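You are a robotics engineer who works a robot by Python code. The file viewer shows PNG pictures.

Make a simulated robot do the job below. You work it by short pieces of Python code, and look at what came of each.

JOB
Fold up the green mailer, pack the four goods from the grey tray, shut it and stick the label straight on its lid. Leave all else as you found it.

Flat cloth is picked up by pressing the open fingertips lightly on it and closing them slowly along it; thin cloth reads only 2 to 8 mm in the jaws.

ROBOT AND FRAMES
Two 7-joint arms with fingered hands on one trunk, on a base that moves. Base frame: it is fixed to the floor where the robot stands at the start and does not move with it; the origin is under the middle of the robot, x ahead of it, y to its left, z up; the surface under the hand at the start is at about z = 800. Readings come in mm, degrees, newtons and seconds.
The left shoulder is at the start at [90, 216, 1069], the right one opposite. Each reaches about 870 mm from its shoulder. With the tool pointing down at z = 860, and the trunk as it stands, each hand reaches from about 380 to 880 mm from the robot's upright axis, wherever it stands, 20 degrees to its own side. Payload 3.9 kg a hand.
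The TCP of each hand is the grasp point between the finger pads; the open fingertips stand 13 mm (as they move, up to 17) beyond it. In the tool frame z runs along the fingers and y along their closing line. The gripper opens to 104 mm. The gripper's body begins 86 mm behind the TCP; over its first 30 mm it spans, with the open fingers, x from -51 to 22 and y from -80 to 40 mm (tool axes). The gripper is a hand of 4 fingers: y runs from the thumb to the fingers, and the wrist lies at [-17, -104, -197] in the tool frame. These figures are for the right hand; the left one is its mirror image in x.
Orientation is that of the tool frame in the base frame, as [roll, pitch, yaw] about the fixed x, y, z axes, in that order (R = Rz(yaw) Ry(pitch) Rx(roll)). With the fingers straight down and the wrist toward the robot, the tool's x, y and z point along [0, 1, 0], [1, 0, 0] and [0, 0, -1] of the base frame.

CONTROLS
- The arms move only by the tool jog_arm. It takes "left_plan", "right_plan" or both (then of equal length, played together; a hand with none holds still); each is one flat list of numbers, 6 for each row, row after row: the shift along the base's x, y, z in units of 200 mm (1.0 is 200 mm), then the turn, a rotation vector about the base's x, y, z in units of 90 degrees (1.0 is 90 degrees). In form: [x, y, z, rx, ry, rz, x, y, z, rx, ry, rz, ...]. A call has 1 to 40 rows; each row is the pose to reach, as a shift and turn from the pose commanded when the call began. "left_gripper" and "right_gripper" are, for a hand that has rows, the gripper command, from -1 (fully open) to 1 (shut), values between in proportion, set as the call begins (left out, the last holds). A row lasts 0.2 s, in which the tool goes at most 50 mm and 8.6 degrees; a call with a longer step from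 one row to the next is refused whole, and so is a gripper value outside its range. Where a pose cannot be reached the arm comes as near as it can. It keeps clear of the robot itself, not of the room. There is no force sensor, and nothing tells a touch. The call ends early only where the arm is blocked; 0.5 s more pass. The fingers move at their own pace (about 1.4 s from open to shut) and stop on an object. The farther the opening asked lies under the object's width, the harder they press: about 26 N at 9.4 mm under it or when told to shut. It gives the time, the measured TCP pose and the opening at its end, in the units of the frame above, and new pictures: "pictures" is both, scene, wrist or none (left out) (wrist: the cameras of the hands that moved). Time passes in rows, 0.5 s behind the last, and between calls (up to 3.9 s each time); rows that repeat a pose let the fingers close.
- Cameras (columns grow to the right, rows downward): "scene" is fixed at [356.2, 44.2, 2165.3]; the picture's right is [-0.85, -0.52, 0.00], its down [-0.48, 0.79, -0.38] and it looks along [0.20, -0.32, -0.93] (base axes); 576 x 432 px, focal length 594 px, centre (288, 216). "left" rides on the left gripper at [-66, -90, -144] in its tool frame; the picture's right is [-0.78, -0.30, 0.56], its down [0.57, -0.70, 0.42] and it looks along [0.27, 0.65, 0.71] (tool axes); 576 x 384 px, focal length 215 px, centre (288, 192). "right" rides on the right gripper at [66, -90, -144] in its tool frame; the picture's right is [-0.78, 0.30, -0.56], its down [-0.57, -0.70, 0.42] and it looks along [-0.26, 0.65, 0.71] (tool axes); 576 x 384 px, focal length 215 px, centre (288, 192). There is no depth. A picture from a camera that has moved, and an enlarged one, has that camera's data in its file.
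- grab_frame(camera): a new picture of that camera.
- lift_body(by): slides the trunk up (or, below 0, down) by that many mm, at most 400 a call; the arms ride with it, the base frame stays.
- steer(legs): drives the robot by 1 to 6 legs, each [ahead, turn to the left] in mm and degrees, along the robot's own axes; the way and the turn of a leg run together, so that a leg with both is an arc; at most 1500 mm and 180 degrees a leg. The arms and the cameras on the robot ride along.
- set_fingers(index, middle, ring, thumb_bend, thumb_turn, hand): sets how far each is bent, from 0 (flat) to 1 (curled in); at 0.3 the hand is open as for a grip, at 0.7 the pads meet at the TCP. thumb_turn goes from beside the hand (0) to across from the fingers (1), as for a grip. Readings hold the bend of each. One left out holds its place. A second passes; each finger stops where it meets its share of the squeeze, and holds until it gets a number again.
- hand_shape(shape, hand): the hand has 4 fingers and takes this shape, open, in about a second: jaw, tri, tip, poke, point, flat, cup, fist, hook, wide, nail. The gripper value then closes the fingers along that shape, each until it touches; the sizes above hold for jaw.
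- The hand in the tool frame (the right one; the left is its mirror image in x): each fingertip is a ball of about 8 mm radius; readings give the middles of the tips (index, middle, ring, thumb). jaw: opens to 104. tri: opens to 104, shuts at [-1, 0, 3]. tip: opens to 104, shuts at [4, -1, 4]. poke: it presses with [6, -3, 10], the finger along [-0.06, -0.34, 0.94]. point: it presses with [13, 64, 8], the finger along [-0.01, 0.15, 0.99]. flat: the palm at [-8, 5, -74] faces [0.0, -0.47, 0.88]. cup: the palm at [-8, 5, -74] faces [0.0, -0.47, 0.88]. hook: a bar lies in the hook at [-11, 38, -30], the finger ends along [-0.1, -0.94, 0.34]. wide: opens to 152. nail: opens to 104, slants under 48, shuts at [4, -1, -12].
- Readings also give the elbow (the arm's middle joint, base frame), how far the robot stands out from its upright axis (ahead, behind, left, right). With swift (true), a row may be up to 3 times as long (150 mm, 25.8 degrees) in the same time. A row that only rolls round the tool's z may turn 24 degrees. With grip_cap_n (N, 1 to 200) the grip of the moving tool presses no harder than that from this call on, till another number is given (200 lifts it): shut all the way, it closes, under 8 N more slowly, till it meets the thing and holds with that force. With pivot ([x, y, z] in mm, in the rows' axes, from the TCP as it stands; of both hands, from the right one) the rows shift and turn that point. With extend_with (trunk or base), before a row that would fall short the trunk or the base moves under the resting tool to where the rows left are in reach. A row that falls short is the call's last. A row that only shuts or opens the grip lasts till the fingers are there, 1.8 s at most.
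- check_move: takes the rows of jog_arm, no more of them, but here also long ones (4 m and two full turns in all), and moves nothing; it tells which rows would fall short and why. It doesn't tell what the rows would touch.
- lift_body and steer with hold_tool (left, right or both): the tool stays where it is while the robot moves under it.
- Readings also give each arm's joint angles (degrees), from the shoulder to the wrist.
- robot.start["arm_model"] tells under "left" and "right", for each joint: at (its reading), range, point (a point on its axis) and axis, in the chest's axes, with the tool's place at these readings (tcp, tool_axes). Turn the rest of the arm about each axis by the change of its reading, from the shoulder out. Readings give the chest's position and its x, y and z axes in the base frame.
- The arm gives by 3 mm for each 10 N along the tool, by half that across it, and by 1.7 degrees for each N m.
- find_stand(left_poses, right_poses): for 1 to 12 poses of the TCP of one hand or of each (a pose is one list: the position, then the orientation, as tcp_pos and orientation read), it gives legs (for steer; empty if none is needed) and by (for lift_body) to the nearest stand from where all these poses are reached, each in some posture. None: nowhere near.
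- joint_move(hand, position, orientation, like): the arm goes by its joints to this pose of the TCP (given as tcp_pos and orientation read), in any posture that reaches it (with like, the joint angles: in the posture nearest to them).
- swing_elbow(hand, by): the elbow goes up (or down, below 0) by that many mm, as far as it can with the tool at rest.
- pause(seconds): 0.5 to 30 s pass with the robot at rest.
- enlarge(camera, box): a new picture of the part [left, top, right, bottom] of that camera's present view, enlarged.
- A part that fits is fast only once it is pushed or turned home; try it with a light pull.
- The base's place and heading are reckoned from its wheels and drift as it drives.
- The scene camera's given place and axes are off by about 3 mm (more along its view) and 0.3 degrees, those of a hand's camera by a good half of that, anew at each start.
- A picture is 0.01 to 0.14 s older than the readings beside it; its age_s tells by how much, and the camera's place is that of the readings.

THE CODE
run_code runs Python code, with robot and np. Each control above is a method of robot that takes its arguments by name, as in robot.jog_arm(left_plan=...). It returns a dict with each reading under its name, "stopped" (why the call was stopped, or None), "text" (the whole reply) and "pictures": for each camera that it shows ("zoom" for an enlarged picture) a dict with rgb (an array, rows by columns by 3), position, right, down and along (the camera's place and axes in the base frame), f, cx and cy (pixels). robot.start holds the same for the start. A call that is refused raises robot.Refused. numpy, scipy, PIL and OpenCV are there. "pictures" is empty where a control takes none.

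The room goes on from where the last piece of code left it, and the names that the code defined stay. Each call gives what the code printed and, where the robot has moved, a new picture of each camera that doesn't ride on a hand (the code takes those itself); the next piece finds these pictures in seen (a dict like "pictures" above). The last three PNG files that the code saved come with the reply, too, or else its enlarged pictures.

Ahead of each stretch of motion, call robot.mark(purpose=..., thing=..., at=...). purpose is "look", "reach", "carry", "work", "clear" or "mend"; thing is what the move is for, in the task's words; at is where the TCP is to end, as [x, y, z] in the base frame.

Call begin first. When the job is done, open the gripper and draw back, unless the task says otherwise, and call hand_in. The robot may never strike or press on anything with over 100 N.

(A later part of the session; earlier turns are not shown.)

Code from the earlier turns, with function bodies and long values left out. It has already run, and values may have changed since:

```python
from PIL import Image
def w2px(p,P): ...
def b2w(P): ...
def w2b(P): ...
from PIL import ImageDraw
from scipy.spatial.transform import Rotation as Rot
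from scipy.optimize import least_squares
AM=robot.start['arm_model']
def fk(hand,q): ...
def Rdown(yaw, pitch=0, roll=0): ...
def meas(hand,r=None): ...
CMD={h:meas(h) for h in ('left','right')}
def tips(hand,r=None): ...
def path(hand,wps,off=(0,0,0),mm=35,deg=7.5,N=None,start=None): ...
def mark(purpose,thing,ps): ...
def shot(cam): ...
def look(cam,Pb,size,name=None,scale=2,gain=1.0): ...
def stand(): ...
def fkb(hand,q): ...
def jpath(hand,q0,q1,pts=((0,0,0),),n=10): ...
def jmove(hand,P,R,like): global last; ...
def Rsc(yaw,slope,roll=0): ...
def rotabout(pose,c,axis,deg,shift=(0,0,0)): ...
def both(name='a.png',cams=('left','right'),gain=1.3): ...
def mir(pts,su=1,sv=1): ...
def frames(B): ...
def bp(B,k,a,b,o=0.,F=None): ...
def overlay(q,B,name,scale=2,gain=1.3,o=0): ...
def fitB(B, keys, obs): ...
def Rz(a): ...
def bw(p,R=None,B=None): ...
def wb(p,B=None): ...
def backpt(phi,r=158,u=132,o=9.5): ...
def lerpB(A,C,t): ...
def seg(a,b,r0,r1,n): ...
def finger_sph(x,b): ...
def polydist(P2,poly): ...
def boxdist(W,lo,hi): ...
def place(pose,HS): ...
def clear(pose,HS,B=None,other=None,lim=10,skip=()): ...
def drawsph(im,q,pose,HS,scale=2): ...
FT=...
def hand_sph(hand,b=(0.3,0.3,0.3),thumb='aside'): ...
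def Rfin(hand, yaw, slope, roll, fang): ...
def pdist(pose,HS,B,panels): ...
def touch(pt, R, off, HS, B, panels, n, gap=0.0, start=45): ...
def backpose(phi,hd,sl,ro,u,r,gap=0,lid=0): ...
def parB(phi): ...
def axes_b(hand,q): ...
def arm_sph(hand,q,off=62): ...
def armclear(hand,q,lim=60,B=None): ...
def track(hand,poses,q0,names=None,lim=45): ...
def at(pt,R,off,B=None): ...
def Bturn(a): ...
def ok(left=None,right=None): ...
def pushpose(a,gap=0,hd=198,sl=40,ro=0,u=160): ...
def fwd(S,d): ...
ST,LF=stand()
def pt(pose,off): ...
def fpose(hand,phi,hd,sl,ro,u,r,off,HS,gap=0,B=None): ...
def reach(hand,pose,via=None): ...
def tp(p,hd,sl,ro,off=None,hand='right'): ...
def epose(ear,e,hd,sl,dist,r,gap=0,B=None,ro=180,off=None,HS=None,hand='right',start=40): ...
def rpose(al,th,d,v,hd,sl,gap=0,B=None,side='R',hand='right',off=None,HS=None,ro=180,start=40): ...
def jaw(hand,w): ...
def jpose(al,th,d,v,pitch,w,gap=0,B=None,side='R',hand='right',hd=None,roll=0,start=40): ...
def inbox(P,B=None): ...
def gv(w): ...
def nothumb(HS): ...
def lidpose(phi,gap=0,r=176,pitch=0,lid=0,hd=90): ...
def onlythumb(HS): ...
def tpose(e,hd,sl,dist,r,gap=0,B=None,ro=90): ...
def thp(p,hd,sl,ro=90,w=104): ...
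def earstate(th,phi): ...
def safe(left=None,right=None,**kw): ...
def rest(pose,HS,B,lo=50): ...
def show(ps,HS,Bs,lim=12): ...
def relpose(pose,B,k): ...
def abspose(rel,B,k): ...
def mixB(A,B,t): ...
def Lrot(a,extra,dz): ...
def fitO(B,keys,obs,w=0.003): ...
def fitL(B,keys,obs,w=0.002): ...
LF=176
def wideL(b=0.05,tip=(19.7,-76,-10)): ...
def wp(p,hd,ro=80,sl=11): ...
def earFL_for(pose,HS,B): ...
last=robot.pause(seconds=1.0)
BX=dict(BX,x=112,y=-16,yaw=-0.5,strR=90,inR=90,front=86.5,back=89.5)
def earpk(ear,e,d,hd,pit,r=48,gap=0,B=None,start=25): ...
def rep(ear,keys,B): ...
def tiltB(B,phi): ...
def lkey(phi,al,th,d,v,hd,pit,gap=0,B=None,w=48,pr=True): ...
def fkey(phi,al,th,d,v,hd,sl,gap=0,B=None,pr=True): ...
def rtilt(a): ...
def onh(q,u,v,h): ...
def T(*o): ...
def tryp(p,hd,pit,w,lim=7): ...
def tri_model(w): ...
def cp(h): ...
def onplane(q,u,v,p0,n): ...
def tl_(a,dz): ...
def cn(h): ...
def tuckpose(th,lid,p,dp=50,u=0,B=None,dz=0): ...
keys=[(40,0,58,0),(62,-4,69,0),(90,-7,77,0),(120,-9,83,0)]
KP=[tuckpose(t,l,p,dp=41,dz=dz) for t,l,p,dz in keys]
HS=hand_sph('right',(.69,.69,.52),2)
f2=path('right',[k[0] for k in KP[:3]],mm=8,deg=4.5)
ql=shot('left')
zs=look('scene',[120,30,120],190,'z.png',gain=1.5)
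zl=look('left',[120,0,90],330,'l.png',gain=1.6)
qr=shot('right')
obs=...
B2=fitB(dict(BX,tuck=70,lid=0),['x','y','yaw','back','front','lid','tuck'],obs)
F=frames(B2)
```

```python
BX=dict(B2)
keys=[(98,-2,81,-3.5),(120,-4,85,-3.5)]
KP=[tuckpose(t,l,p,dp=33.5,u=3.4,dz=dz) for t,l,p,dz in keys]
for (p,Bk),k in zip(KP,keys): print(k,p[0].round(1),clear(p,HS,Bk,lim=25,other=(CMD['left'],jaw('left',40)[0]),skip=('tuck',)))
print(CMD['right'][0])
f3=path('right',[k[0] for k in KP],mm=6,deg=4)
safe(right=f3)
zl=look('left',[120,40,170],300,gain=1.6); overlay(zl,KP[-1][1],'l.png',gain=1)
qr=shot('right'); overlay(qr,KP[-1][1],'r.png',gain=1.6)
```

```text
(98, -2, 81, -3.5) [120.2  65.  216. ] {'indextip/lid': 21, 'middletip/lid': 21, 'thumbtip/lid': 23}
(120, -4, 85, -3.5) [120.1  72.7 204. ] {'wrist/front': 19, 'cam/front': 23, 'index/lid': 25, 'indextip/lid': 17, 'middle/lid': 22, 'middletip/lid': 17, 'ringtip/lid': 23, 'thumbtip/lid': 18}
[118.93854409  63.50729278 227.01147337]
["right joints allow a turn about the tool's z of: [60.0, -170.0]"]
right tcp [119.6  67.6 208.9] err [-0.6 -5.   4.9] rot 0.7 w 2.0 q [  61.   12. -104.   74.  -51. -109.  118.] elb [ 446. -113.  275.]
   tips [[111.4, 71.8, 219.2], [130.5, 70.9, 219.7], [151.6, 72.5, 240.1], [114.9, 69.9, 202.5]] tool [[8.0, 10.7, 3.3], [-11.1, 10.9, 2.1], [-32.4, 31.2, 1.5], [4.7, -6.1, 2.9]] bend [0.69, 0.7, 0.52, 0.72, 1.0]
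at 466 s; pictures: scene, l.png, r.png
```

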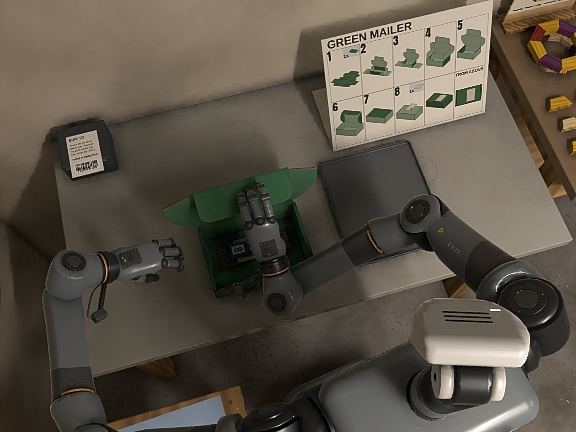

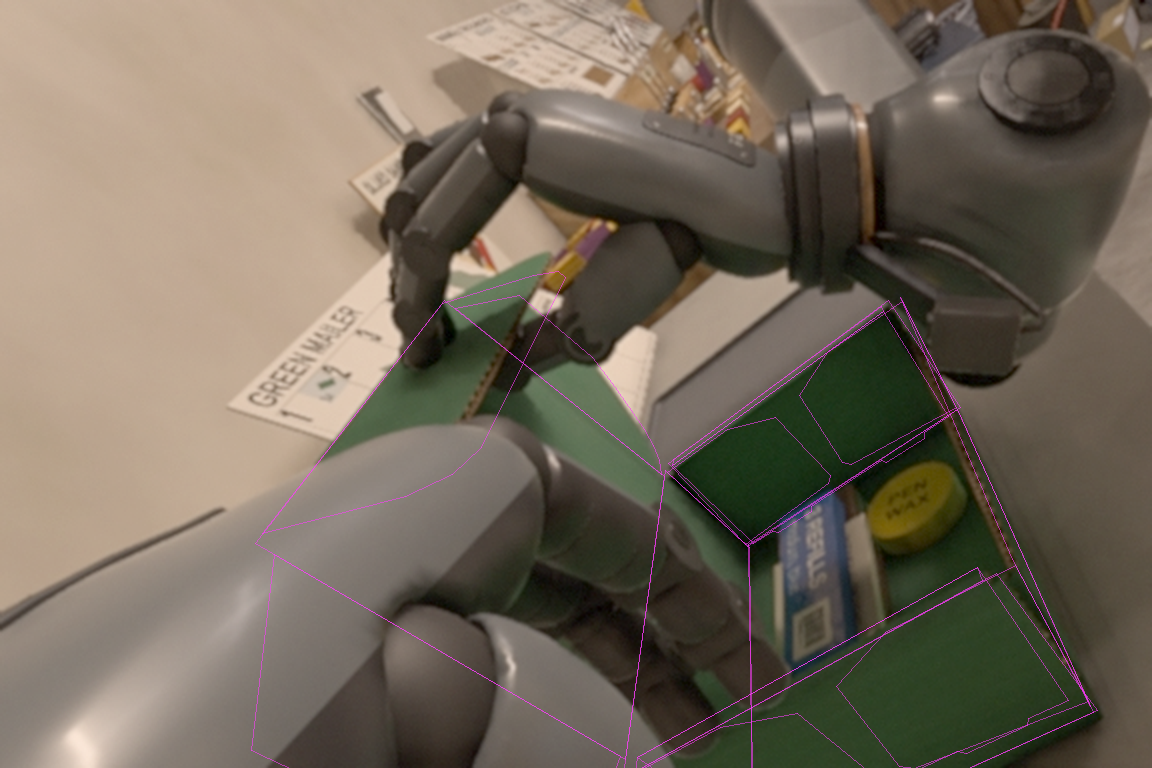

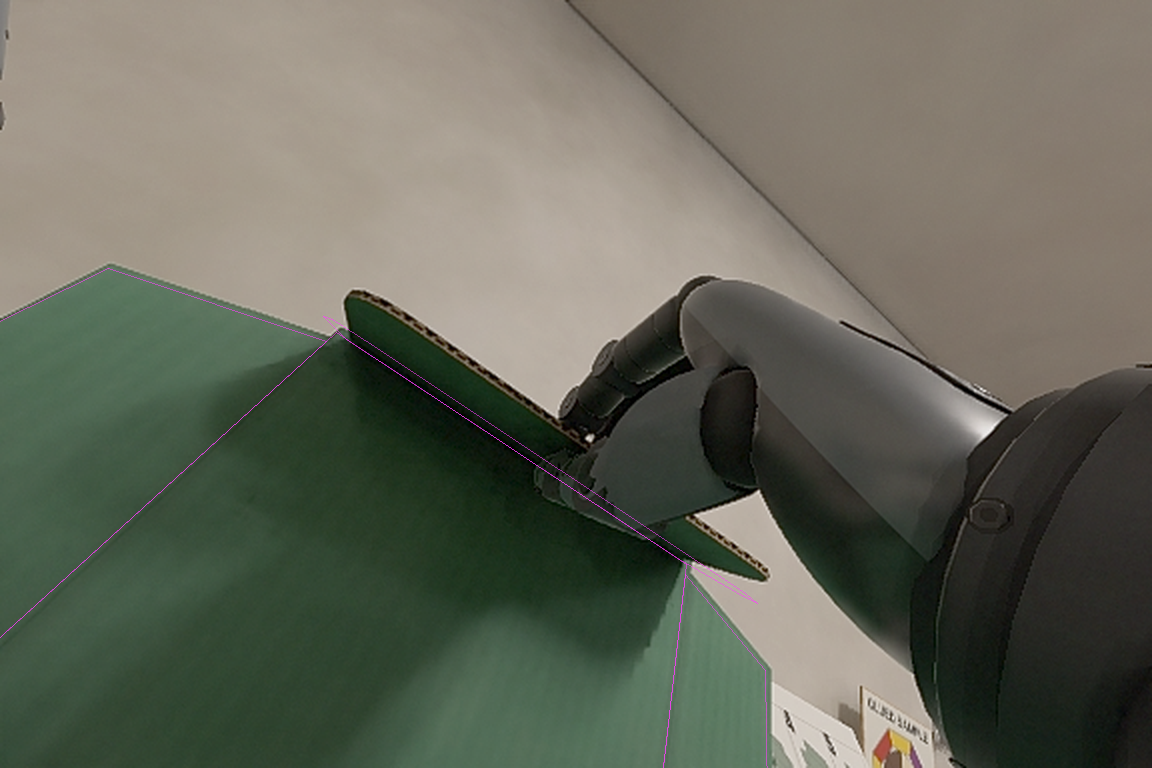

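```python
WF=60
def idx_pts(hand,w):
    b=0.7-0.4*w/104; tab=FT['index']; ks=sorted(tab); arr=np.array([tab[k] for k in ks],float)
    s=1 if hand=='right' else -1
    P=np.array([(s*x,*[np.interp(b,ks,arr[:,i,j]) for j in (0,1)]) for i,x in zip(range(4),(12,12,11,10.5))]); return P
def flappose(hand,th,lid,yaw=25,pit=65,r=110,ov=18,back=None,gap=0,B=None,d=None,w=WF):
    B=B or BX; su=1 if hand=='right' else -1; k='dustR' if su>0 else 'dustL'
    Bk=dict(B,dustR=th,dustL=th,lid=lid); 
    if back is not None: Bk['back']=back
    R=Rz(Bk['yaw'])@Rdown(90+su*yaw,pit); tip=idx_pts(hand,w)[3]
    n=Rz(Bk['yaw'])@np.array([su*np.cos(np.radians(yaw)),np.sin(np.radians(yaw)),0])
    if d is None:
        E=bp(Bk,k,su*173,150+r); c=E+n*(10.3+gap); T_=c+R[:,2]*ov
    else:
        T_=bp(Bk,k,su*(106.5+d),150+r,-(9.3+gap))
    return (T_-R@tip,R),Bk
B0=dict(BX,tuck=55,lid=0,back=86)
KF=[dict(th=0,lid=0,gap=4),dict(th=8,lid=8),dict(th=25,lid=6),dict(th=45,lid=3),dict(th=65,lid=1),dict(th=82,lid=0,d=50,r=103),dict(th=100,lid=0,d=50,r=103),
    dict(th=100,lid=18,d=50,r=100,back=88,pit=55),dict(th=100,lid=36,d=50,r=99,back=88,pit=42),dict(th=99,lid=54,d=50,r=99,back=88,pit=28)]
FP={}
for hand in ('left','right'):
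    HS=jaw(hand,WF)[0]; FP[hand]=[]
    for kk in KF:
        p,Bk=flappose(hand,B=B0,**kk); FP[hand].append(p)
        print(hand,kk,inbox(p[0]+p[1]@idx_pts(hand,WF)[3]).round(),clear(p,HS,Bk,lim=10))
    track(hand,FP[hand],last[hand+'_joint angles'])
```

```text
left {'th': 0, 'lid': 0, 'gap': 4} [-179.  109.  178.] {'index/dustL': 1}
left {'th': 8, 'lid': 8} [-175.   82.  178.] {'index/dustL': -2, 'indextip/dustL': 8}
left {'th': 25, 'lid': 6} [-169.   67.  178.] {'index/dustL': -2, 'indextip/dustL': 7}
left {'th': 45, 'lid': 3} [-156.   54.  180.] {'index/dustL': -2, 'indextip/dustL': 4}
left {'th': 65, 'lid': 1} [-137.   45.  182.] {'index/dustL': -3, 'indextip/dustL': -1}
left {'th': 82, 'lid': 0, 'd': 50, 'r': 103} [-123.   39.  182.] {'index/dustL': -1, 'indextip/dustL': -2}
left {'th': 100, 'lid': 0, 'd': 50, 'r': 103} [-107.   37.  183.] {'index/dustL': 2, 'indextip/dustL': -2}
left {'th': 100, 'lid': 18, 'd': 50, 'r': 100, 'back': 88, 'pit': 55} [-107.    1.  159.] {'index/dustL': 1, 'indextip/dustL': -2}
left {'th': 100, 'lid': 36, 'd': 50, 'r': 99, 'back': 88, 'pit': 42} [-107.  -20.  130.] {'index/dustL': -1, 'indextip/dustL': -2}
left {'th': 99, 'lid': 54, 'd': 50, 'r': 99, 'back': 88, 'pit': 28} [-108.  -32.   97.] {'index/tuck': 6, 'index/dustL': -3, 'indextip/dustL': -2}
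0 0.0 [  1.  51. -25.  91.  21.  34.  26.] elb [-166. -428.  232.] wr [-188.  -94.  134.] {'fore/table2': 45}
1 0.0 [ -2.  59. -29.  99.  35.  35.  15.] elb [-186. -447.  260.] wr [-183. -120.  134.] {}
2 0.0 [ -3.  65. -33. 104.  47.  37.   7.] elb [-202. -450.  287.] wr [-177. -135.  133.] {}
3 0.0 [ -5.  67. -33. 108.  51.  37.   2.] elb [-205. -459.  294.] wr [-164. -148.  135.] {}
4 0.0 [-11.  59. -26. 110.  40.  31.   6.] elb [-182. -483.  262.] wr [-145. -157.  137.] {}
5 0.0 [-15.  46. -19. 108.  16.  27.  22.] elb [-140. -502.  219.] wr [-131. -163.  138.] {'fore/table2': 30}
6 0.0 [-17.  35. -13. 105. -10.  28.  39.] elb [ -94. -508.  184.] wr [-115. -165.  138.] {'elbow/table2': 26, 'fore/table2': 4}
7 0.0 [-24.  31.  -6. 108. -39.  28.  64.] elb [ -73. -545.  187.] wr [-116. -204.  157.] {'elbow/table2': 28, 'fore/table2': -2}
8 0.0 [-28.  43.  -7. 113. -49.  20.  81.] elb [-118. -561.  227.] wr [-114. -220.  184.] {'fore/table2': 21}
9 0.0 [-25.  68. -18. 118. -40.   4.  88.] elb [-197. -528.  313.] wr [-106. -213.  207.] {}
right {'th': 0, 'lid': 0, 'gap': 4} [179. 109. 178.] {'index/dustR': 1}
right {'th': 8, 'lid': 8} [175.  82. 178.] {'index/dustR': -2, 'indextip/dustR': 8}
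right {'th': 25, 'lid': 6} [169.  67. 178.] {'index/dustR': -2, 'indextip/dustR': 7}
right {'th': 45, 'lid': 3} [156.  54. 180.] {'index/dustR': -2, 'indextip/dustR': 4}
right {'th': 65, 'lid': 1} [137.  45. 182.] {'index/dustR': -3, 'indextip/dustR': -1}
right {'th': 82, 'lid': 0, 'd': 50, 'r': 103} [123.  39. 182.] {'index/dustR': -1, 'indextip/dustR': -2}
right {'th': 100, 'lid': 0, 'd': 50, 'r': 103} [107.  37. 183.] {'index/dustR': 2, 'indextip/dustR': -2}
right {'th': 100, 'lid': 18, 'd': 50, 'r': 100, 'back': 88, 'pit': 55} [107.   1. 159.] {'index/dustR': 1, 'indextip/dustR': -2}
right {'th': 100, 'lid': 36, 'd': 50, 'r': 99, 'back': 88, 'pit': 42} [107. -20. 130.] {'index/dustR': -1, 'indextip/dustR': -2}
right {'th': 99, 'lid': 54, 'd': 50, 'r': 99, 'back': 88, 'pit': 28} [108. -32.  97.] {'index/tuck': 6, 'index/dustR': -3, 'indextip/dustR': -2}
0 0.1 [ 32.  61. -77. 102. -81. -58. 142.] elb [ 702. -202.  298.] wr [424. -89. 134.] {'fore/tray': 41, 'fore/goods': 19}
1 0.0 [ 16.  57. -60. 105. -89. -50. 138.] elb [ 707. -255.  257.] wr [ 420. -115.  134.] {'fore/tray': 37, 'fore/goods': 22}
2 0.0 [ 14.  57. -60. 107. -90. -51. 136.] elb [ 707. -262.  253.] wr [ 414. -130.  133.] {'fore/tray': 36, 'fore/goods': 30}
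3 0.0 [ 13.  54. -60. 108. -90. -51. 132.] elb [ 701. -267.  243.] wr [ 401. -143.  135.] {'fore/tray': 38, 'fore/goods': 39}
4 0.0 [ 12.  51. -60. 109. -90. -51. 128.] elb [ 690. -271.  229.] wr [ 382. -153.  137.] {'fore/tray': 41}
5 0.0 [ 12.  48. -61. 109. -89. -51. 126.] elb [ 681. -272.  220.] wr [ 368. -158.  138.] {'fore/tray': 43}
6 0.0 [ 12.  45. -61. 108. -89. -51. 123.] elb [ 669. -271.  210.] wr [ 352. -161.  138.] {'fore/tray': 43}
7 0.0 [ -1.  42. -56. 115. -83. -43. 109.] elb [ 669. -331.  192.] wr [ 354. -200.  157.] {}
8 0.0 [ -9.  37. -54. 122. -65. -40.  84.] elb [ 654. -378.  179.] wr [ 352. -216.  184.] {}
9 0.0 [ -8.  35. -56. 127. -42. -49.  63.] elb [ 643. -377.  172.] wr [ 344. -210.  207.] {}
at 466 s; pictures: none, as the robot has not moved
```

```python
B0=dict(BX,tuck=55,lid=0,back=86)
rel1=tuckpose(60,0,62,dp=42,u=3.4,B=B0)[0]
rel2=(rel1[0]-rel1[1][:,2]*55+[10,0,0],rel1[1])
def startposes(hand):
    su=1 if hand=='right' else -1
    S=flappose(hand,0,0,pit=55,gap=7,B=B0)[0]
    out=Rz(B0['yaw'])@np.array([su,0,0.])
    return [(S[0]-S[1][:,2]*60+out*8,S[1]),(S[0]-S[1][:,2]*18+out*5,S[1]),S]
SR=startposes('right'); SL=startposes('left')
pr1=path('right',[tuckpose(85,-1,74,dp=36,u=3.4,B=B0)[0],rel1],mm=14,deg=7)
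pr2=path('right',[rel2,(np.array([250,-5,255.]),Rdown(105,58))]+SR,mm=32,start=rel1)
pr=pr1+pr2
pl=path('left',SL,mm=22,deg=5,N=len(pr))
for a,b in zip(pl,pr):
    print(a[0].round(),clear(a,jaw('left',60)[0],B0,lim=12),b[0].round(),clear(b,jaw('right',60)[0],B0,lim=12,other=(a,jaw('left',60)[0])))
print(ok(pl,pr))
track('left',pl[::4]+[pl[-1]],last['left_joint angles']);
```

```text
[-87. -10. 134.] {} [120.  68. 215.] {'index/tuck': -12, 'indextip/tuck': 1, 'middle/tuck': -6, 'middletip/tuck': 2, 'ring/tuck': -11, 'ringtip/tuck': 0}
[-89.  -5. 137.] {} [120.  63. 227.] {'index/tuck': -5, 'indextip/tuck': 8, 'middle/tuck': 7, 'middletip/tuck': 9, 'ring/tuck': 1, 'ringtip/tuck': 7}
[-91.  -1. 141.] {} [120.  62. 236.] {'index/tuck': 6}
[-93.   4. 145.] {} [120.  61. 246.] {}
[-95.   9. 148.] {} [126.  33. 260.] {}
[-97.  14. 152.] {} [138.  11. 270.] {}
[-100.   18.  156.] {} [168.   7. 266.] {}
[-102.   23.  159.] {} [199.   2. 262.] {}
[-104.   28.  163.] {} [230.  -2. 258.] {}
[-106.   33.  167.] {} [258.  -0. 249.] {}
[-108.   37.  170.] {} [281.  14. 232.] {}
[-110.   42.  174.] {} [303.  28. 215.] {}
[-112.   47.  178.] {} [326.  42. 198.] {}
[-114.   52.  181.] {} [348.  56. 181.] {}
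[-106.   67.  169.] {} [335.  79. 163.] {}
[-97.  83. 158.] {'index/dustL': 12, 'indextip/dustL': 11} [319. 100. 147.] {'index/dustR': 4}
every row is in reach
0 0.0 [ 30.  81. -54.  80. -30.  67.  73.] elb [-230. -366.  384.] wr [-247.  -36.  287.] {}
1 0.0 [ 21.  86. -51.  88.  -9.  53.  62.] elb [-235. -399.  395.] wr [-262.  -78.  268.] {}
2 0.0 [  8.  87. -43.  98.  17.  40.  45.] elb [-236. -428.  394.] wr [-256. -114.  243.] {}
3 0.0 [ -3.  84. -32. 108.  47.  32.  19.] elb [-232. -452.  374.] wr [-230. -139.  215.] {}
4 0.0 [  5.  69. -36. 102.  48.  25.  12.] elb [-213. -422.  307.] wr [-193.  -97.  174.] {}
5 0.0 [  3.  66. -32. 100.  40.  24.  18.] elb [-205. -428.  291.] wr [-193.  -97.  174.] {}
at 466 s; pictures: scene
```

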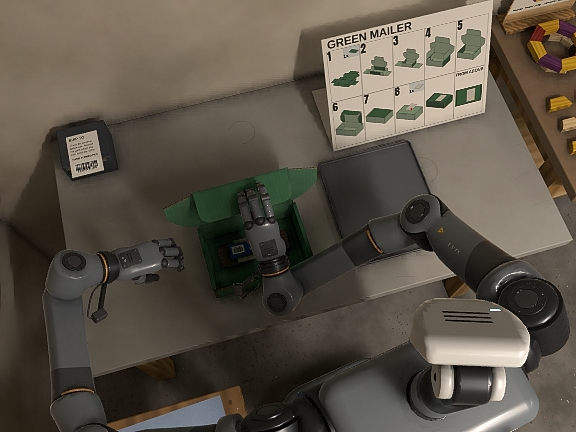

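```python
pr2=path('right',[rel2,(np.array([250,0,250.]),Rdown(105,58)),(SR[0][0]+SR[0][1][:,2]*12,SR[0][1]),SR[1]],mm=32,start=rel1)
pr=pr1+pr2+path('right',[SR[2]],mm=10,start=SR[1])
pl=path('left',[(SL[0][0]+SL[0][1][:,2]*12,SL[0][1]),SL[1]],mm=22,deg=5,N=len(pr)-2)+path('left',[SL[2]],mm=10,start=SL[1])
print(len(pl),len(pr),[clear(b,jaw('right',60)[0],B0,lim=10) for b in pr[4:]],[clear(b,jaw('left',60)[0],B0,lim=10) for b in pl])
mark('reach','dust flaps of the mailer',pr)
safe(pl,pr,lg=gv(60),rg=gv(60),grip_cap_n=15)
zs=look('scene',[117,60,150],220,gain=1.5); overlay(zs,B0,'z.png',gain=1)
ql=shot('left'); overlay(ql,B0,'l.png'); qr=shot('right'); overlay(qr,B0,'r.png',gain=1.6)
```

```text
19 18 [{}, {}, {}, {}, {}, {}, {}, {}, {}, {}, {}, {'index/dustR': 8, 'indextip/dustR': 9}, {'index/dustR': 5}, {'index/dustR': 4}] [{}, {}, {}, {}, {}, {}, {}, {}, {}, {}, {}, {}, {}, {}, {}, {}, {'index/dustL': 8, 'indextip/dustL': 9}, {'index/dustL': 5}, {'index/dustL': 4}]
["left joints allow a turn about the tool's z of: [260.0, -190.0]", "right joints allow a turn about the tool's z of: [160.0, -140.0]"]
left tcp [-85.5  96.4 146.8] err [ 0.2 -0.1  0. ] rot 0.1 w 57.7 q [ -2.  43. -12.  88. -21.  28.  62.] elb [-140. -438.  210.]
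   tips [[-66.5, 114.8, 175.1], [-86.8, 122.9, 175.8], [-106.7, 129.7, 178.3], [-94.2, 78.9, 113.6]] tool [[-9.6, 37.3, 3.9], [12.2, 37.3, 2.6], [33.1, 38.1, -0.5], [0.6, -38.4, 3.1]] bend [0.47, 0.47, 0.47, 0.5, 1.0]
right tcp [318.7  98.6 147.3] err [-0.1 -1.3  0.5] rot 0.6 w 61.7 q [ 37.  67. -81. 110. -67. -53. 134.] elb [ 716. -199.  334.]
   tips [[298.5, 117.7, 175.9], [318.0, 126.3, 176.4], [338.7, 132.5, 179.2], [328.5, 80.2, 114.6]] tool [[9.8, 38.4, 4.5], [-11.5, 38.3, 3.8], [-32.8, 38.5, -0.5], [-0.6, -38.7, 2.0]] bend [0.46, 0.47, 0.47, 0.46, 0.99]
at 470 s; pictures: scene, z.png, l.png, r.png
```

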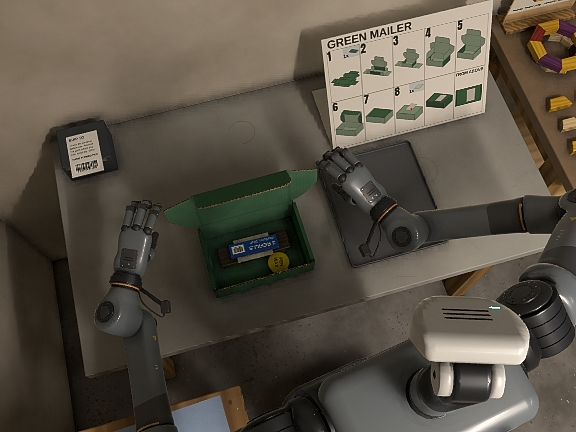

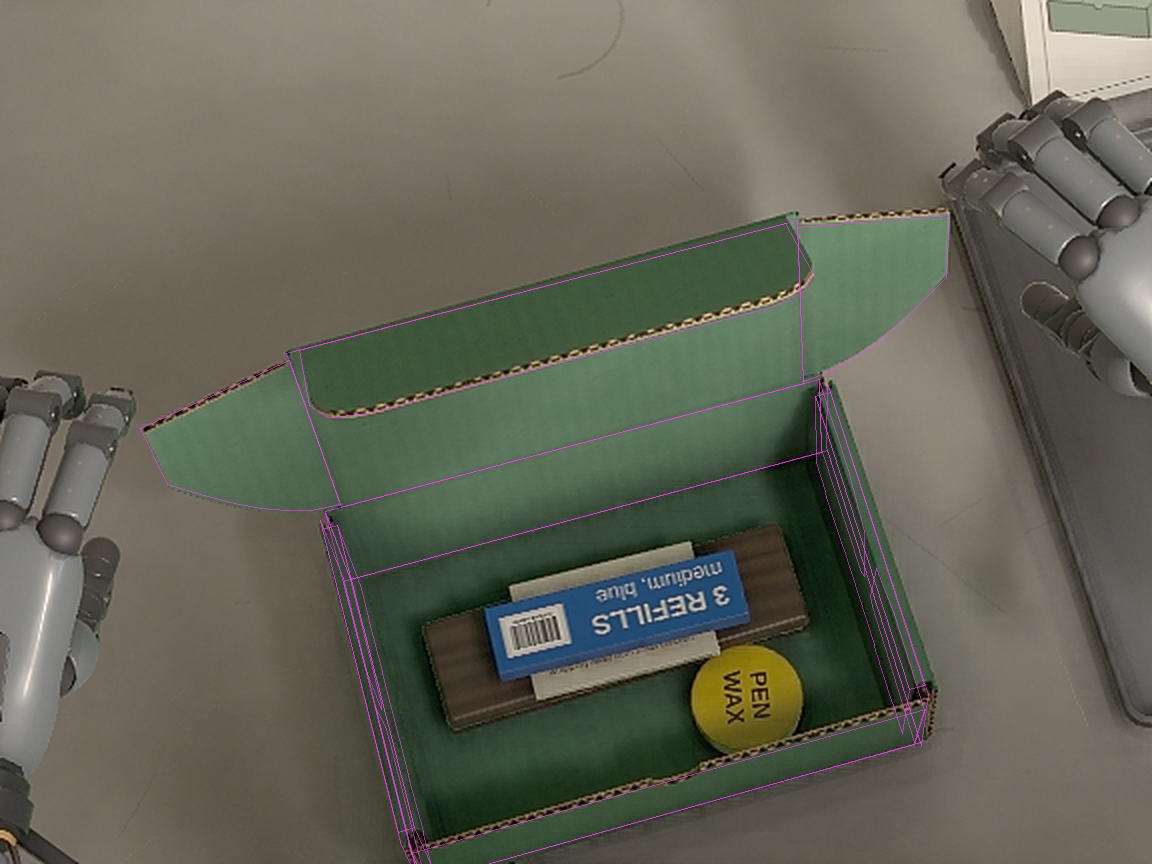

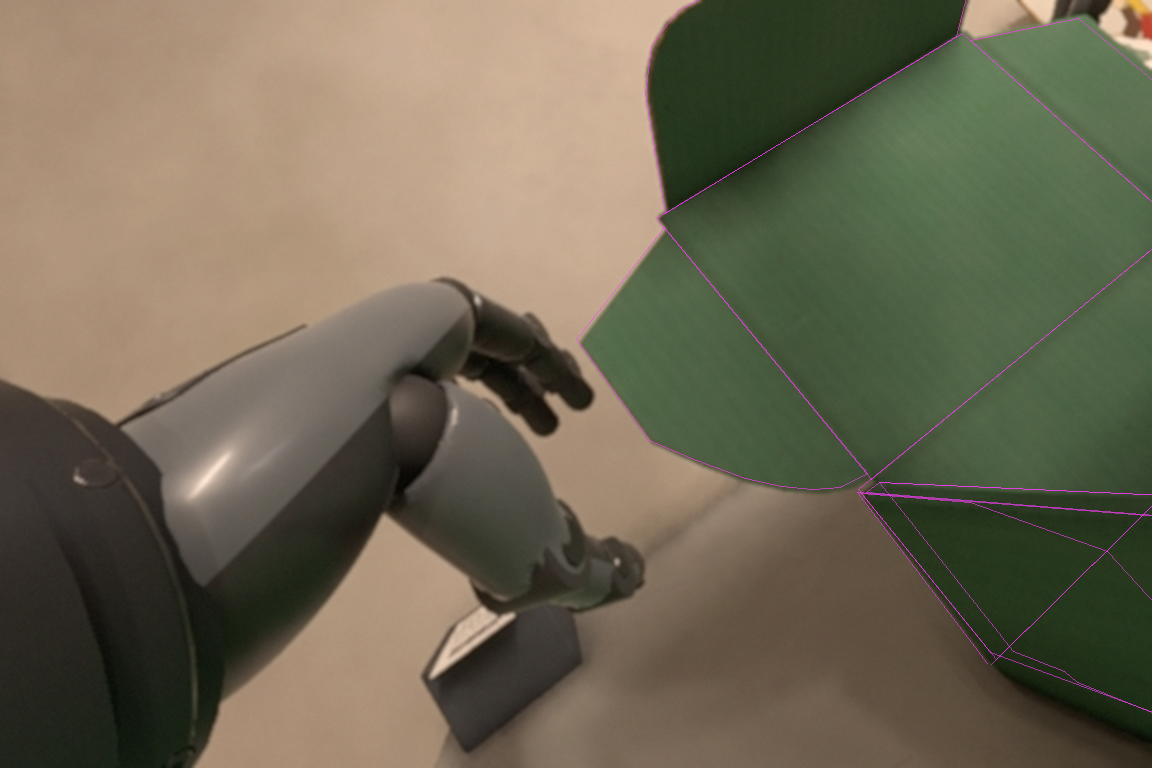

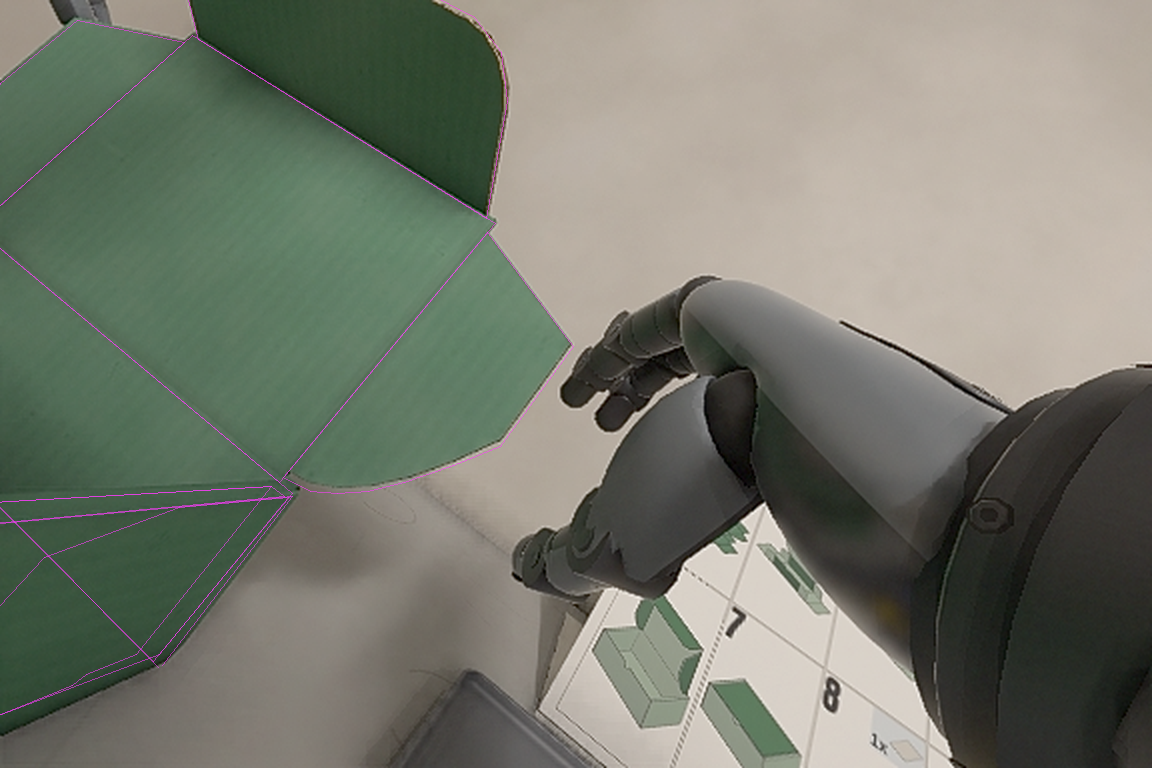

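```python
za=look('scene',bw([-178,95,185]),40,gain=1.5); zb=look('scene',bw([178,95,185]),40,gain=1.5)
ia=overlay(za,B0,None,scale=1,gain=1); ib=overlay(zb,B0,None,scale=1,gain=1)
for im,zz,h in ((ia,za,'left'),(ib,zb,'right')):
    d=ImageDraw.Draw(im); P,R=meas(h)
    for p in list(idx_pts(h,60)):
        c=w2px(zz,b2w(P+R@p)); d.ellipse([c[0]-3,c[1]-3,c[0]+3,c[1]+3],outline=(255,255,0))
    print(np.linalg.norm(w2px(zz,b2w(bw([0,95,185])))-w2px(zz,b2w(bw([1,95,185])))))
im=Image.new('RGB',(1152,432)); im.paste(ia,(0,0)); im.paste(ib,(576,0)); im.save('z.png')
print(armclear('left',np.array(last['left_joint angles']),90))
def worst(hand,pose,lift,n=14):
    out=[]
    rs=np.random.RandomState(1); rg=np.array(AM[hand]['range'])
    x,y,th=ST; Rc=Rot.from_euler('z',th,degrees=True).as_matrix(); c=np.array([x,y,246.5+lift])
    P=Rc.T@(pose[0]-c); R=Rc.T@pose[1]; q=np.array(last[hand+'_joint angles'],float)
    for q2 in (60,50,40,30,20,10):
        def f(q):
            p_,R_,_=fk(hand,q); return np.r_[(p_-P),Rot.from_matrix(R_@R.T).as_rotvec()*200,(q[1]-q2)*.5]
        r=least_squares(f,q,bounds=(rg[:,0],rg[:,1])); q=r.x; pts=fk(hand,q)[2]@Rc.T+c
        out.append((q2,round(np.linalg.norm(r.fun[:6]),1),pts[3].round().tolist(),armclear(hand,q,60)))
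    return out
for kk in (dict(th=100,lid=0,d=50,r=103,pit=52),dict(th=100,lid=18,d=50,r=100,back=88,pit=44),dict(th=100,lid=36,d=50,r=99,back=88,pit=35)):
    for o in worst('left',flappose('left',B=B0,**kk)[0],LF): print(kk['lid'],o)
```

```text
6.589529417664662
6.5895294176644414
{'fore/table': 75, 'upper/table2': 85, 'elbow/table2': 50, 'fore/table2': 29}
0 (60, np.float64(0.0), [-184.0, -505.0, 272.0], {})
0 (50, np.float64(0.0), [-152.0, -512.0, 234.0], {'fore/table2': 56})
0 (40, np.float64(0.0), [-117.0, -513.0, 202.0], {'elbow/table2': 51, 'fore/table2': 30})
0 (30, np.float64(0.0), [-79.0, -509.0, 176.0], {'upper/table2': 54, 'elbow/table2': 30, 'fore/table2': 14})
0 (20, np.float64(0.0), [-38.0, -500.0, 155.0], {'upper/table2': 33, 'elbow/table2': 15, 'fore/table2': 2})
0 (10, np.float64(0.0), [5.0, -484.0, 141.0], {'upper/table2': 19, 'elbow/table2': 5, 'fore/table2': -7})
18 (60, np.float64(0.0), [-178.0, -537.0, 282.0], {})
18 (50, np.float64(0.0), [-148.0, -549.0, 249.0], {})
18 (40, np.float64(0.0), [-112.0, -553.0, 217.0], {})
18 (30, np.float64(0.0), [-72.0, -550.0, 189.0], {})
18 (20, np.float64(0.0), [-30.0, -541.0, 166.0], {'upper/table2': 44, 'elbow/table2': 44})
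18 (10, np.float64(0.0), [14.0, -524.0, 150.0], {'upper/table2': 28, 'elbow/table2': 28})
36 (60, np.float64(0.0), [-176.0, -543.0, 284.0], {'fore/table2': 55})
36 (50, np.float64(0.0), [-147.0, -551.0, 249.0], {'fore/table2': 55})
36 (40, np.float64(0.0), [-112.0, -555.0, 218.0], {'fore/table2': 50})
36 (30, np.float64(0.0), [-73.0, -552.0, 190.0], {'elbow/table2': 49, 'fore/table2': 36})
36 (20, np.float64(0.0), [-31.0, -543.0, 167.0], {'upper/table2': 45, 'elbow/table2': 32, 'fore/table2': 23})
36 (10, np.float64(0.0), [12.0, -526.0, 151.0], {'upper/table2': 29, 'elbow/table2': 20, 'fore/table2': 13})
at 470 s; pictures: z.png
```

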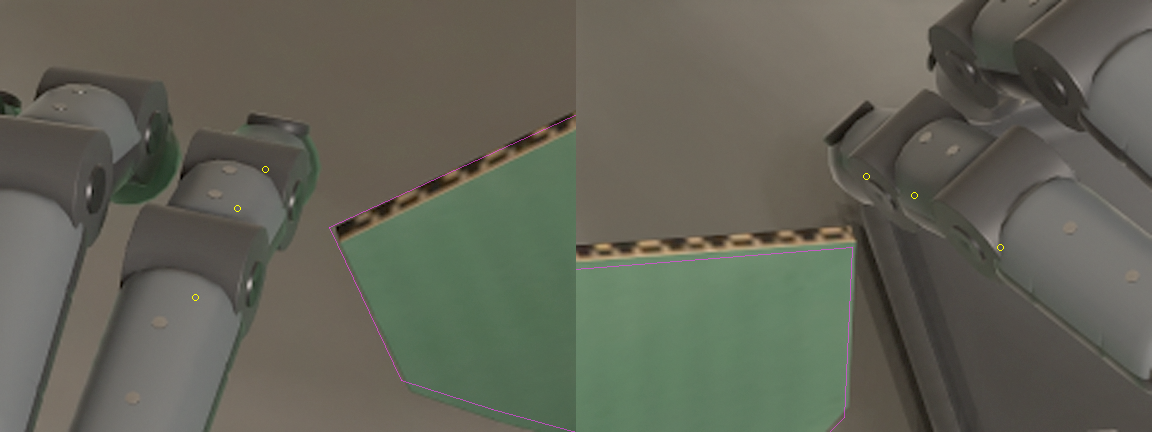

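```python
B0=dict(B0,yaw=0.7,x=117.5,y=7.5); BX=dict(B0)
def both(keys,mm=6,deg=4):
    W={h:[flappose(h,B=B0,**kk)[0] for kk in keys] for h in ('left','right')}
    out={'left':[],'right':[]}; st={h:CMD[h] for h in W}
    for i in range(len(keys)):
        n=max(len(path(h,[W[h][i]],mm=mm,deg=deg,start=st[h])) for h in W)
        for h in W: out[h]+=path(h,[W[h][i]],mm=mm,deg=deg,N=n,start=st[h]); st[h]=W[h][i]
    return out['left'],out['right']
K1=[dict(th=0,lid=0,gap=1.0,ov=22,r=115,pit=55),dict(th=11,lid=6,gap=-1.5,ov=20,r=114,pit=55),dict(th=20,lid=6,gap=-1.5,ov=20,r=113.5,pit=55),dict(th=32,lid=5,gap=-1.5,ov=20,r=113,pit=55)]
pl,pr=both(K1)
print([inbox(p[0]+p[1]@idx_pts('right',60)[3]).round(1).tolist() for p in pr])
mark('work','dust flaps of the mailer',pr)
safe(pl,pr)
Bk=flappose('left',B=B0,**K1[-1])[1]
zs=look('scene',[117,60,150],220,gain=1.5); overlay(zs,Bk,'z.png',gain=1)
ql=shot('left'); overlay(ql,Bk,'l.png'); qr=shot('right'); overlay(qr,Bk,'r.png',gain=1.6)
```

```text
[[179.1, 108.5, 177.1], [175.6, 109.4, 178.4], [175.1, 103.9, 178.4], [174.5, 98.5, 178.4], [173.9, 93.0, 178.4], [173.4, 87.6, 178.4], [172.8, 82.1, 178.3], [171.4, 77.1, 177.9], [170.0, 72.1, 177.5], [168.0, 68.6, 177.4], [166.0, 65.1, 177.3], [163.9, 61.6, 177.2]]
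["left joints allow a turn about the tool's z of: [260.0, -150.0]", "right joints allow a turn about the tool's z of: [160.0, -150.0]"]
left tcp [-67.5  50.2 148.7] err [-0.7  1.   0.4] rot 0.4 w 58.7 q [-12.  43.  -9.  99. -22.  26.  61.] elb [-135. -483.  209.]
   tips [[-48.7, 68.9, 176.9], [-69.0, 76.8, 177.7], [-88.9, 83.3, 180.1], [-76.0, 31.8, 115.1]] tool [[-9.6, 37.3, 3.9], [12.2, 37.3, 2.6], [33.1, 38.1, -0.5], [0.3, -39.2, 2.8]] bend [0.47, 0.47, 0.47, 0.48, 1.0]
right tcp [301.7  52.  150.6] err [ 1.  -1.7  2.3] rot 0.8 w 61.7 q [ 34.  67. -83. 117. -67. -58. 128.] elb [ 716. -207.  321.]
   tips [[281.3, 70.9, 179.2], [300.7, 79.8, 179.6], [321.3, 86.2, 182.3], [311.6, 33.6, 117.9]] tool [[9.8, 38.4, 4.5], [-11.5, 38.3, 3.8], [-32.8, 38.5, -0.5], [-0.6, -38.7, 2.0]] bend [0.46, 0.47, 0.47, 0.46, 0.99]
at 473 s; pictures: scene, z.png, l.png, r.png
```

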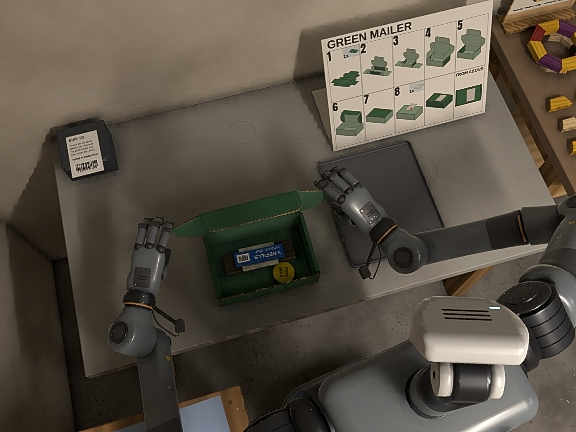

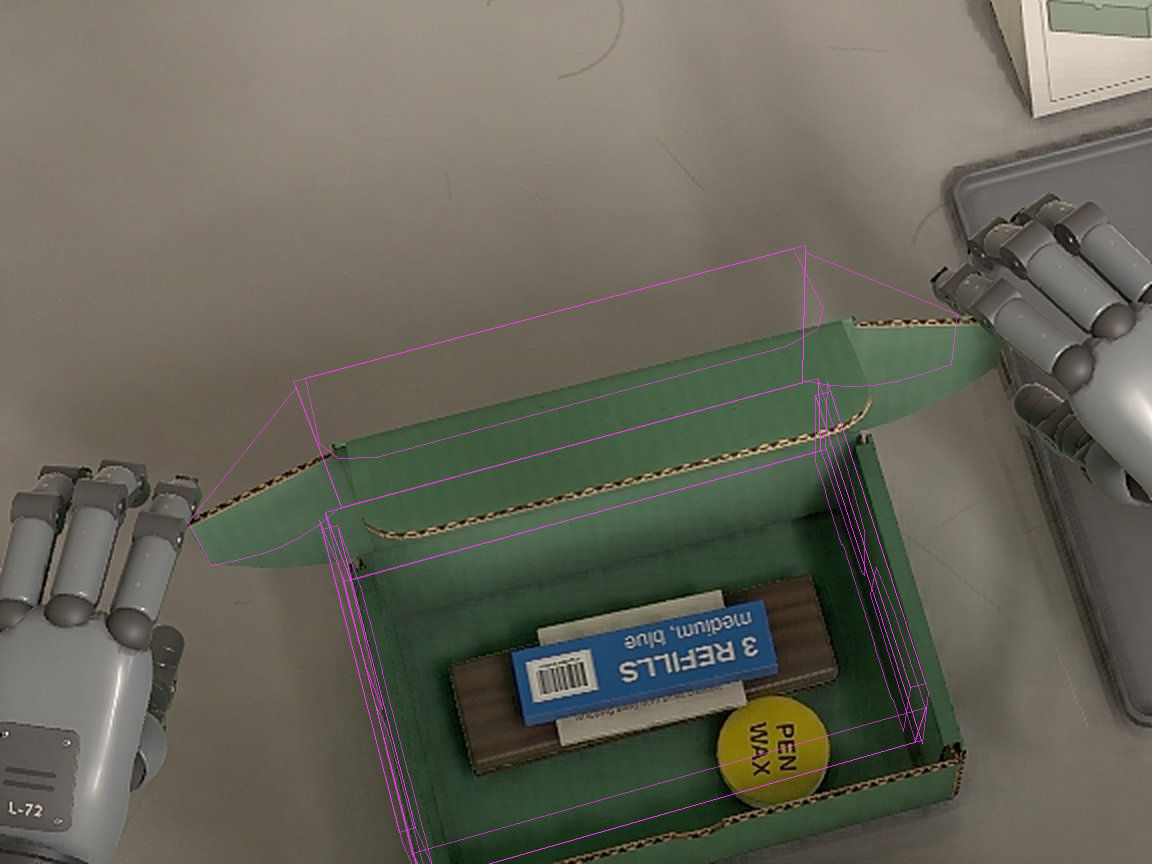

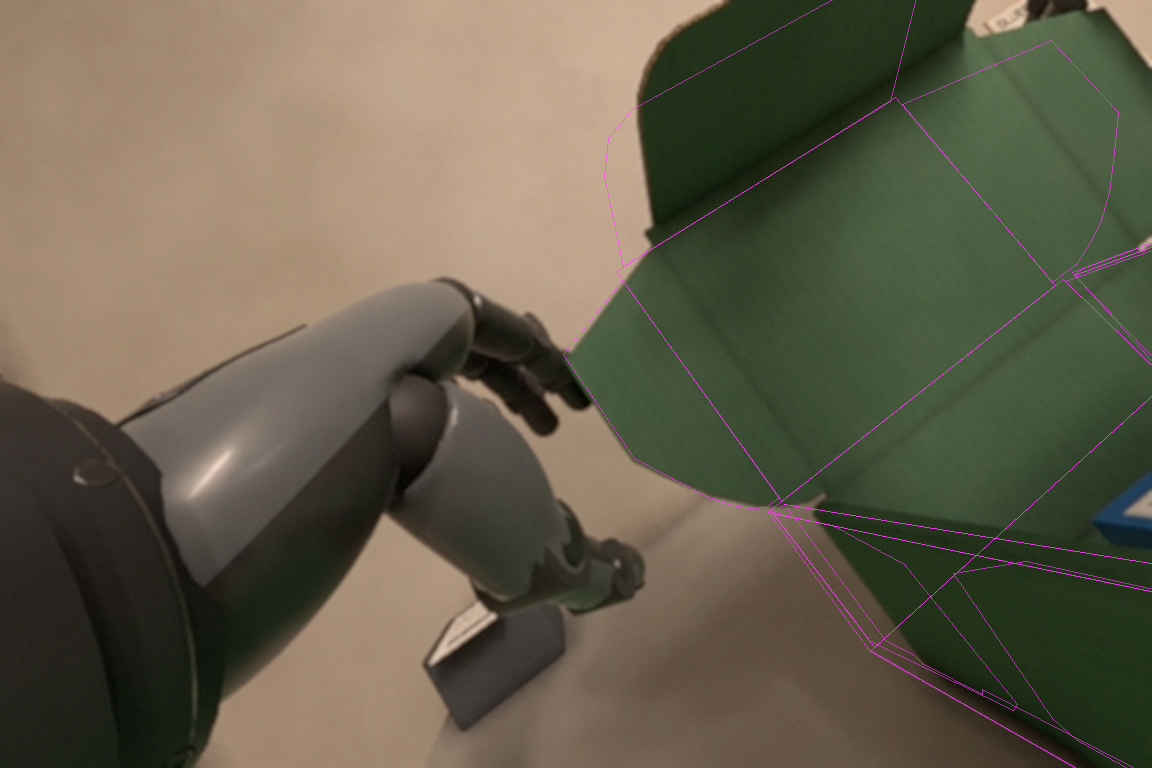

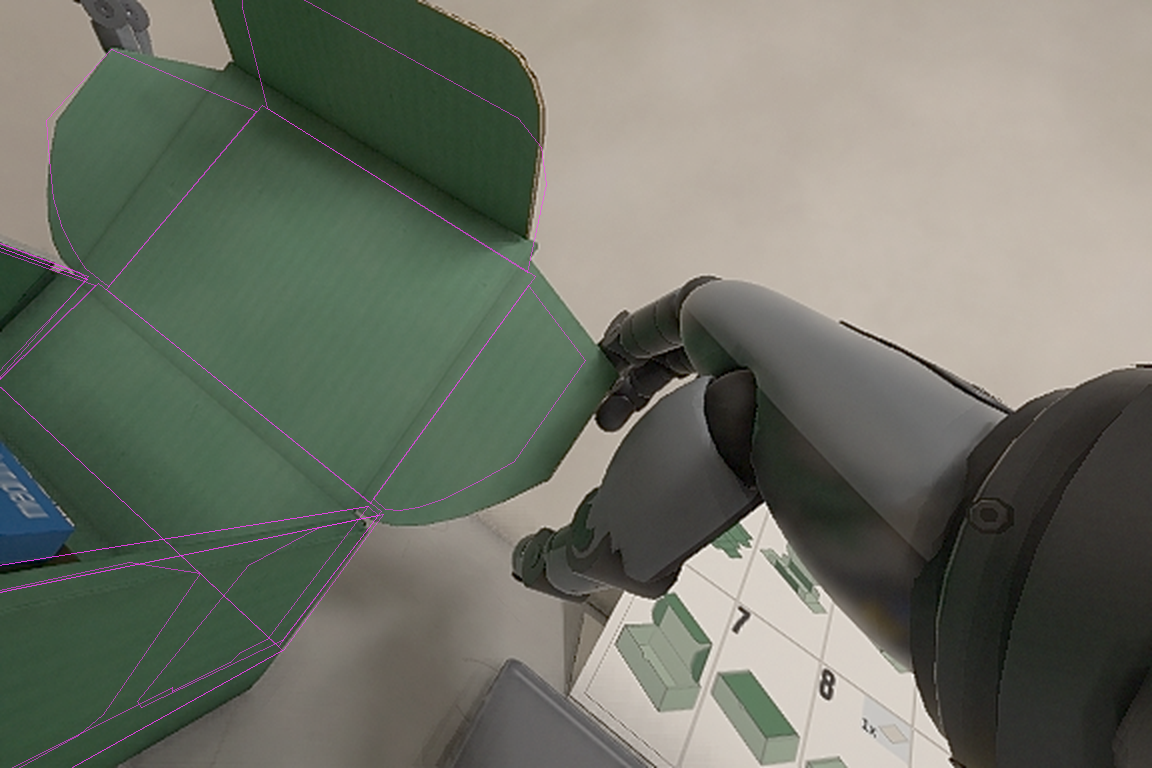

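```python
obs=[(zs,'dustL',-173,267,192,523),(zs,'dustL',-173,214,212,565),(zs,'lid',-107,296,333,447),(zs,'lid',107,296,853,319),(zs,'outR',193.5,76.5,872,437),(zs,'front',114.5,-150.5,958,758),(zs,'outL',-193.5,76.5,352,572),
(zs,'tuck',-82,366,400,537),
(ql,'dustL',-173,267,570,352),(ql,'dustL',-173,214,634,458),(ql,'lid',-107,296,647,233),(ql,'lid',107,296,968,30),(ql,'dustR',173,267,1102,8),(ql,'outL',-193.5,76.5,815,512),(ql,'base',-117.5,75,925,665),
(qr,'dustL',-173,267,110,50),(qr,'dustL',-173,214,56,120),(qr,'lid',107,296,537,243),(qr,'dustR',173,214,549,480),(qr,'base',117.5,75,250,688),(qr,'outR',193.5,76.5,368,524),(qr,'lid',-107,296,229,63)]
B3=fitB(dict(B0,y=-15,x=125,lid=5,dustL=5,dustR=5),['x','y','yaw','back','front','lid','tuck','dustL','dustR'],obs)
overlay(zs,B3,'z.png',gain=1)
F=frames(B3)
for h,k in (('left','dustL'),('right','dustR')):
    P,R=meas(h); print(h,[((P+R@p-F[k][1])@F[k][0]-[0,150,0]).round(1).tolist() for p in idx_pts(h,60)[1:]])
zr=look('right',bp(B3,'dustR',173,262),130,gain=1.9); overlay(zr,B3,'r.png',gain=1)
zl=look('left',bp(B3,'dustL',-173,262),130,gain=1.6); overlay(zl,B3,'l.png',gain=1)
```

```text
{'x': 125.3, 'y': -18.5, 'yaw': -0.6, 'back': 87.3, 'front': 86.7, 'lid': 6.8, 'tuck': 52.3, 'dustL': 4.4, 'dustR': 7.5} res mm [2.2 2.8 1.3 1.1 3.3 0.8 4.3 6.8 3.8 1.1 2.1 2.7 3.9 4.  3.2 1.  5.1 3.6
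 3.7 4.7 5.4 2.6]
left [[-185.6, 125.3, 7.1], [-177.4, 111.3, -9.7], [-172.9, 100.4, -18.8]]
right [[167.8, 126.8, -0.5], [157.8, 112.7, -16.2], [152.2, 101.8, -24.6]]
at 473 s; pictures: z.png, r.png, l.png
```

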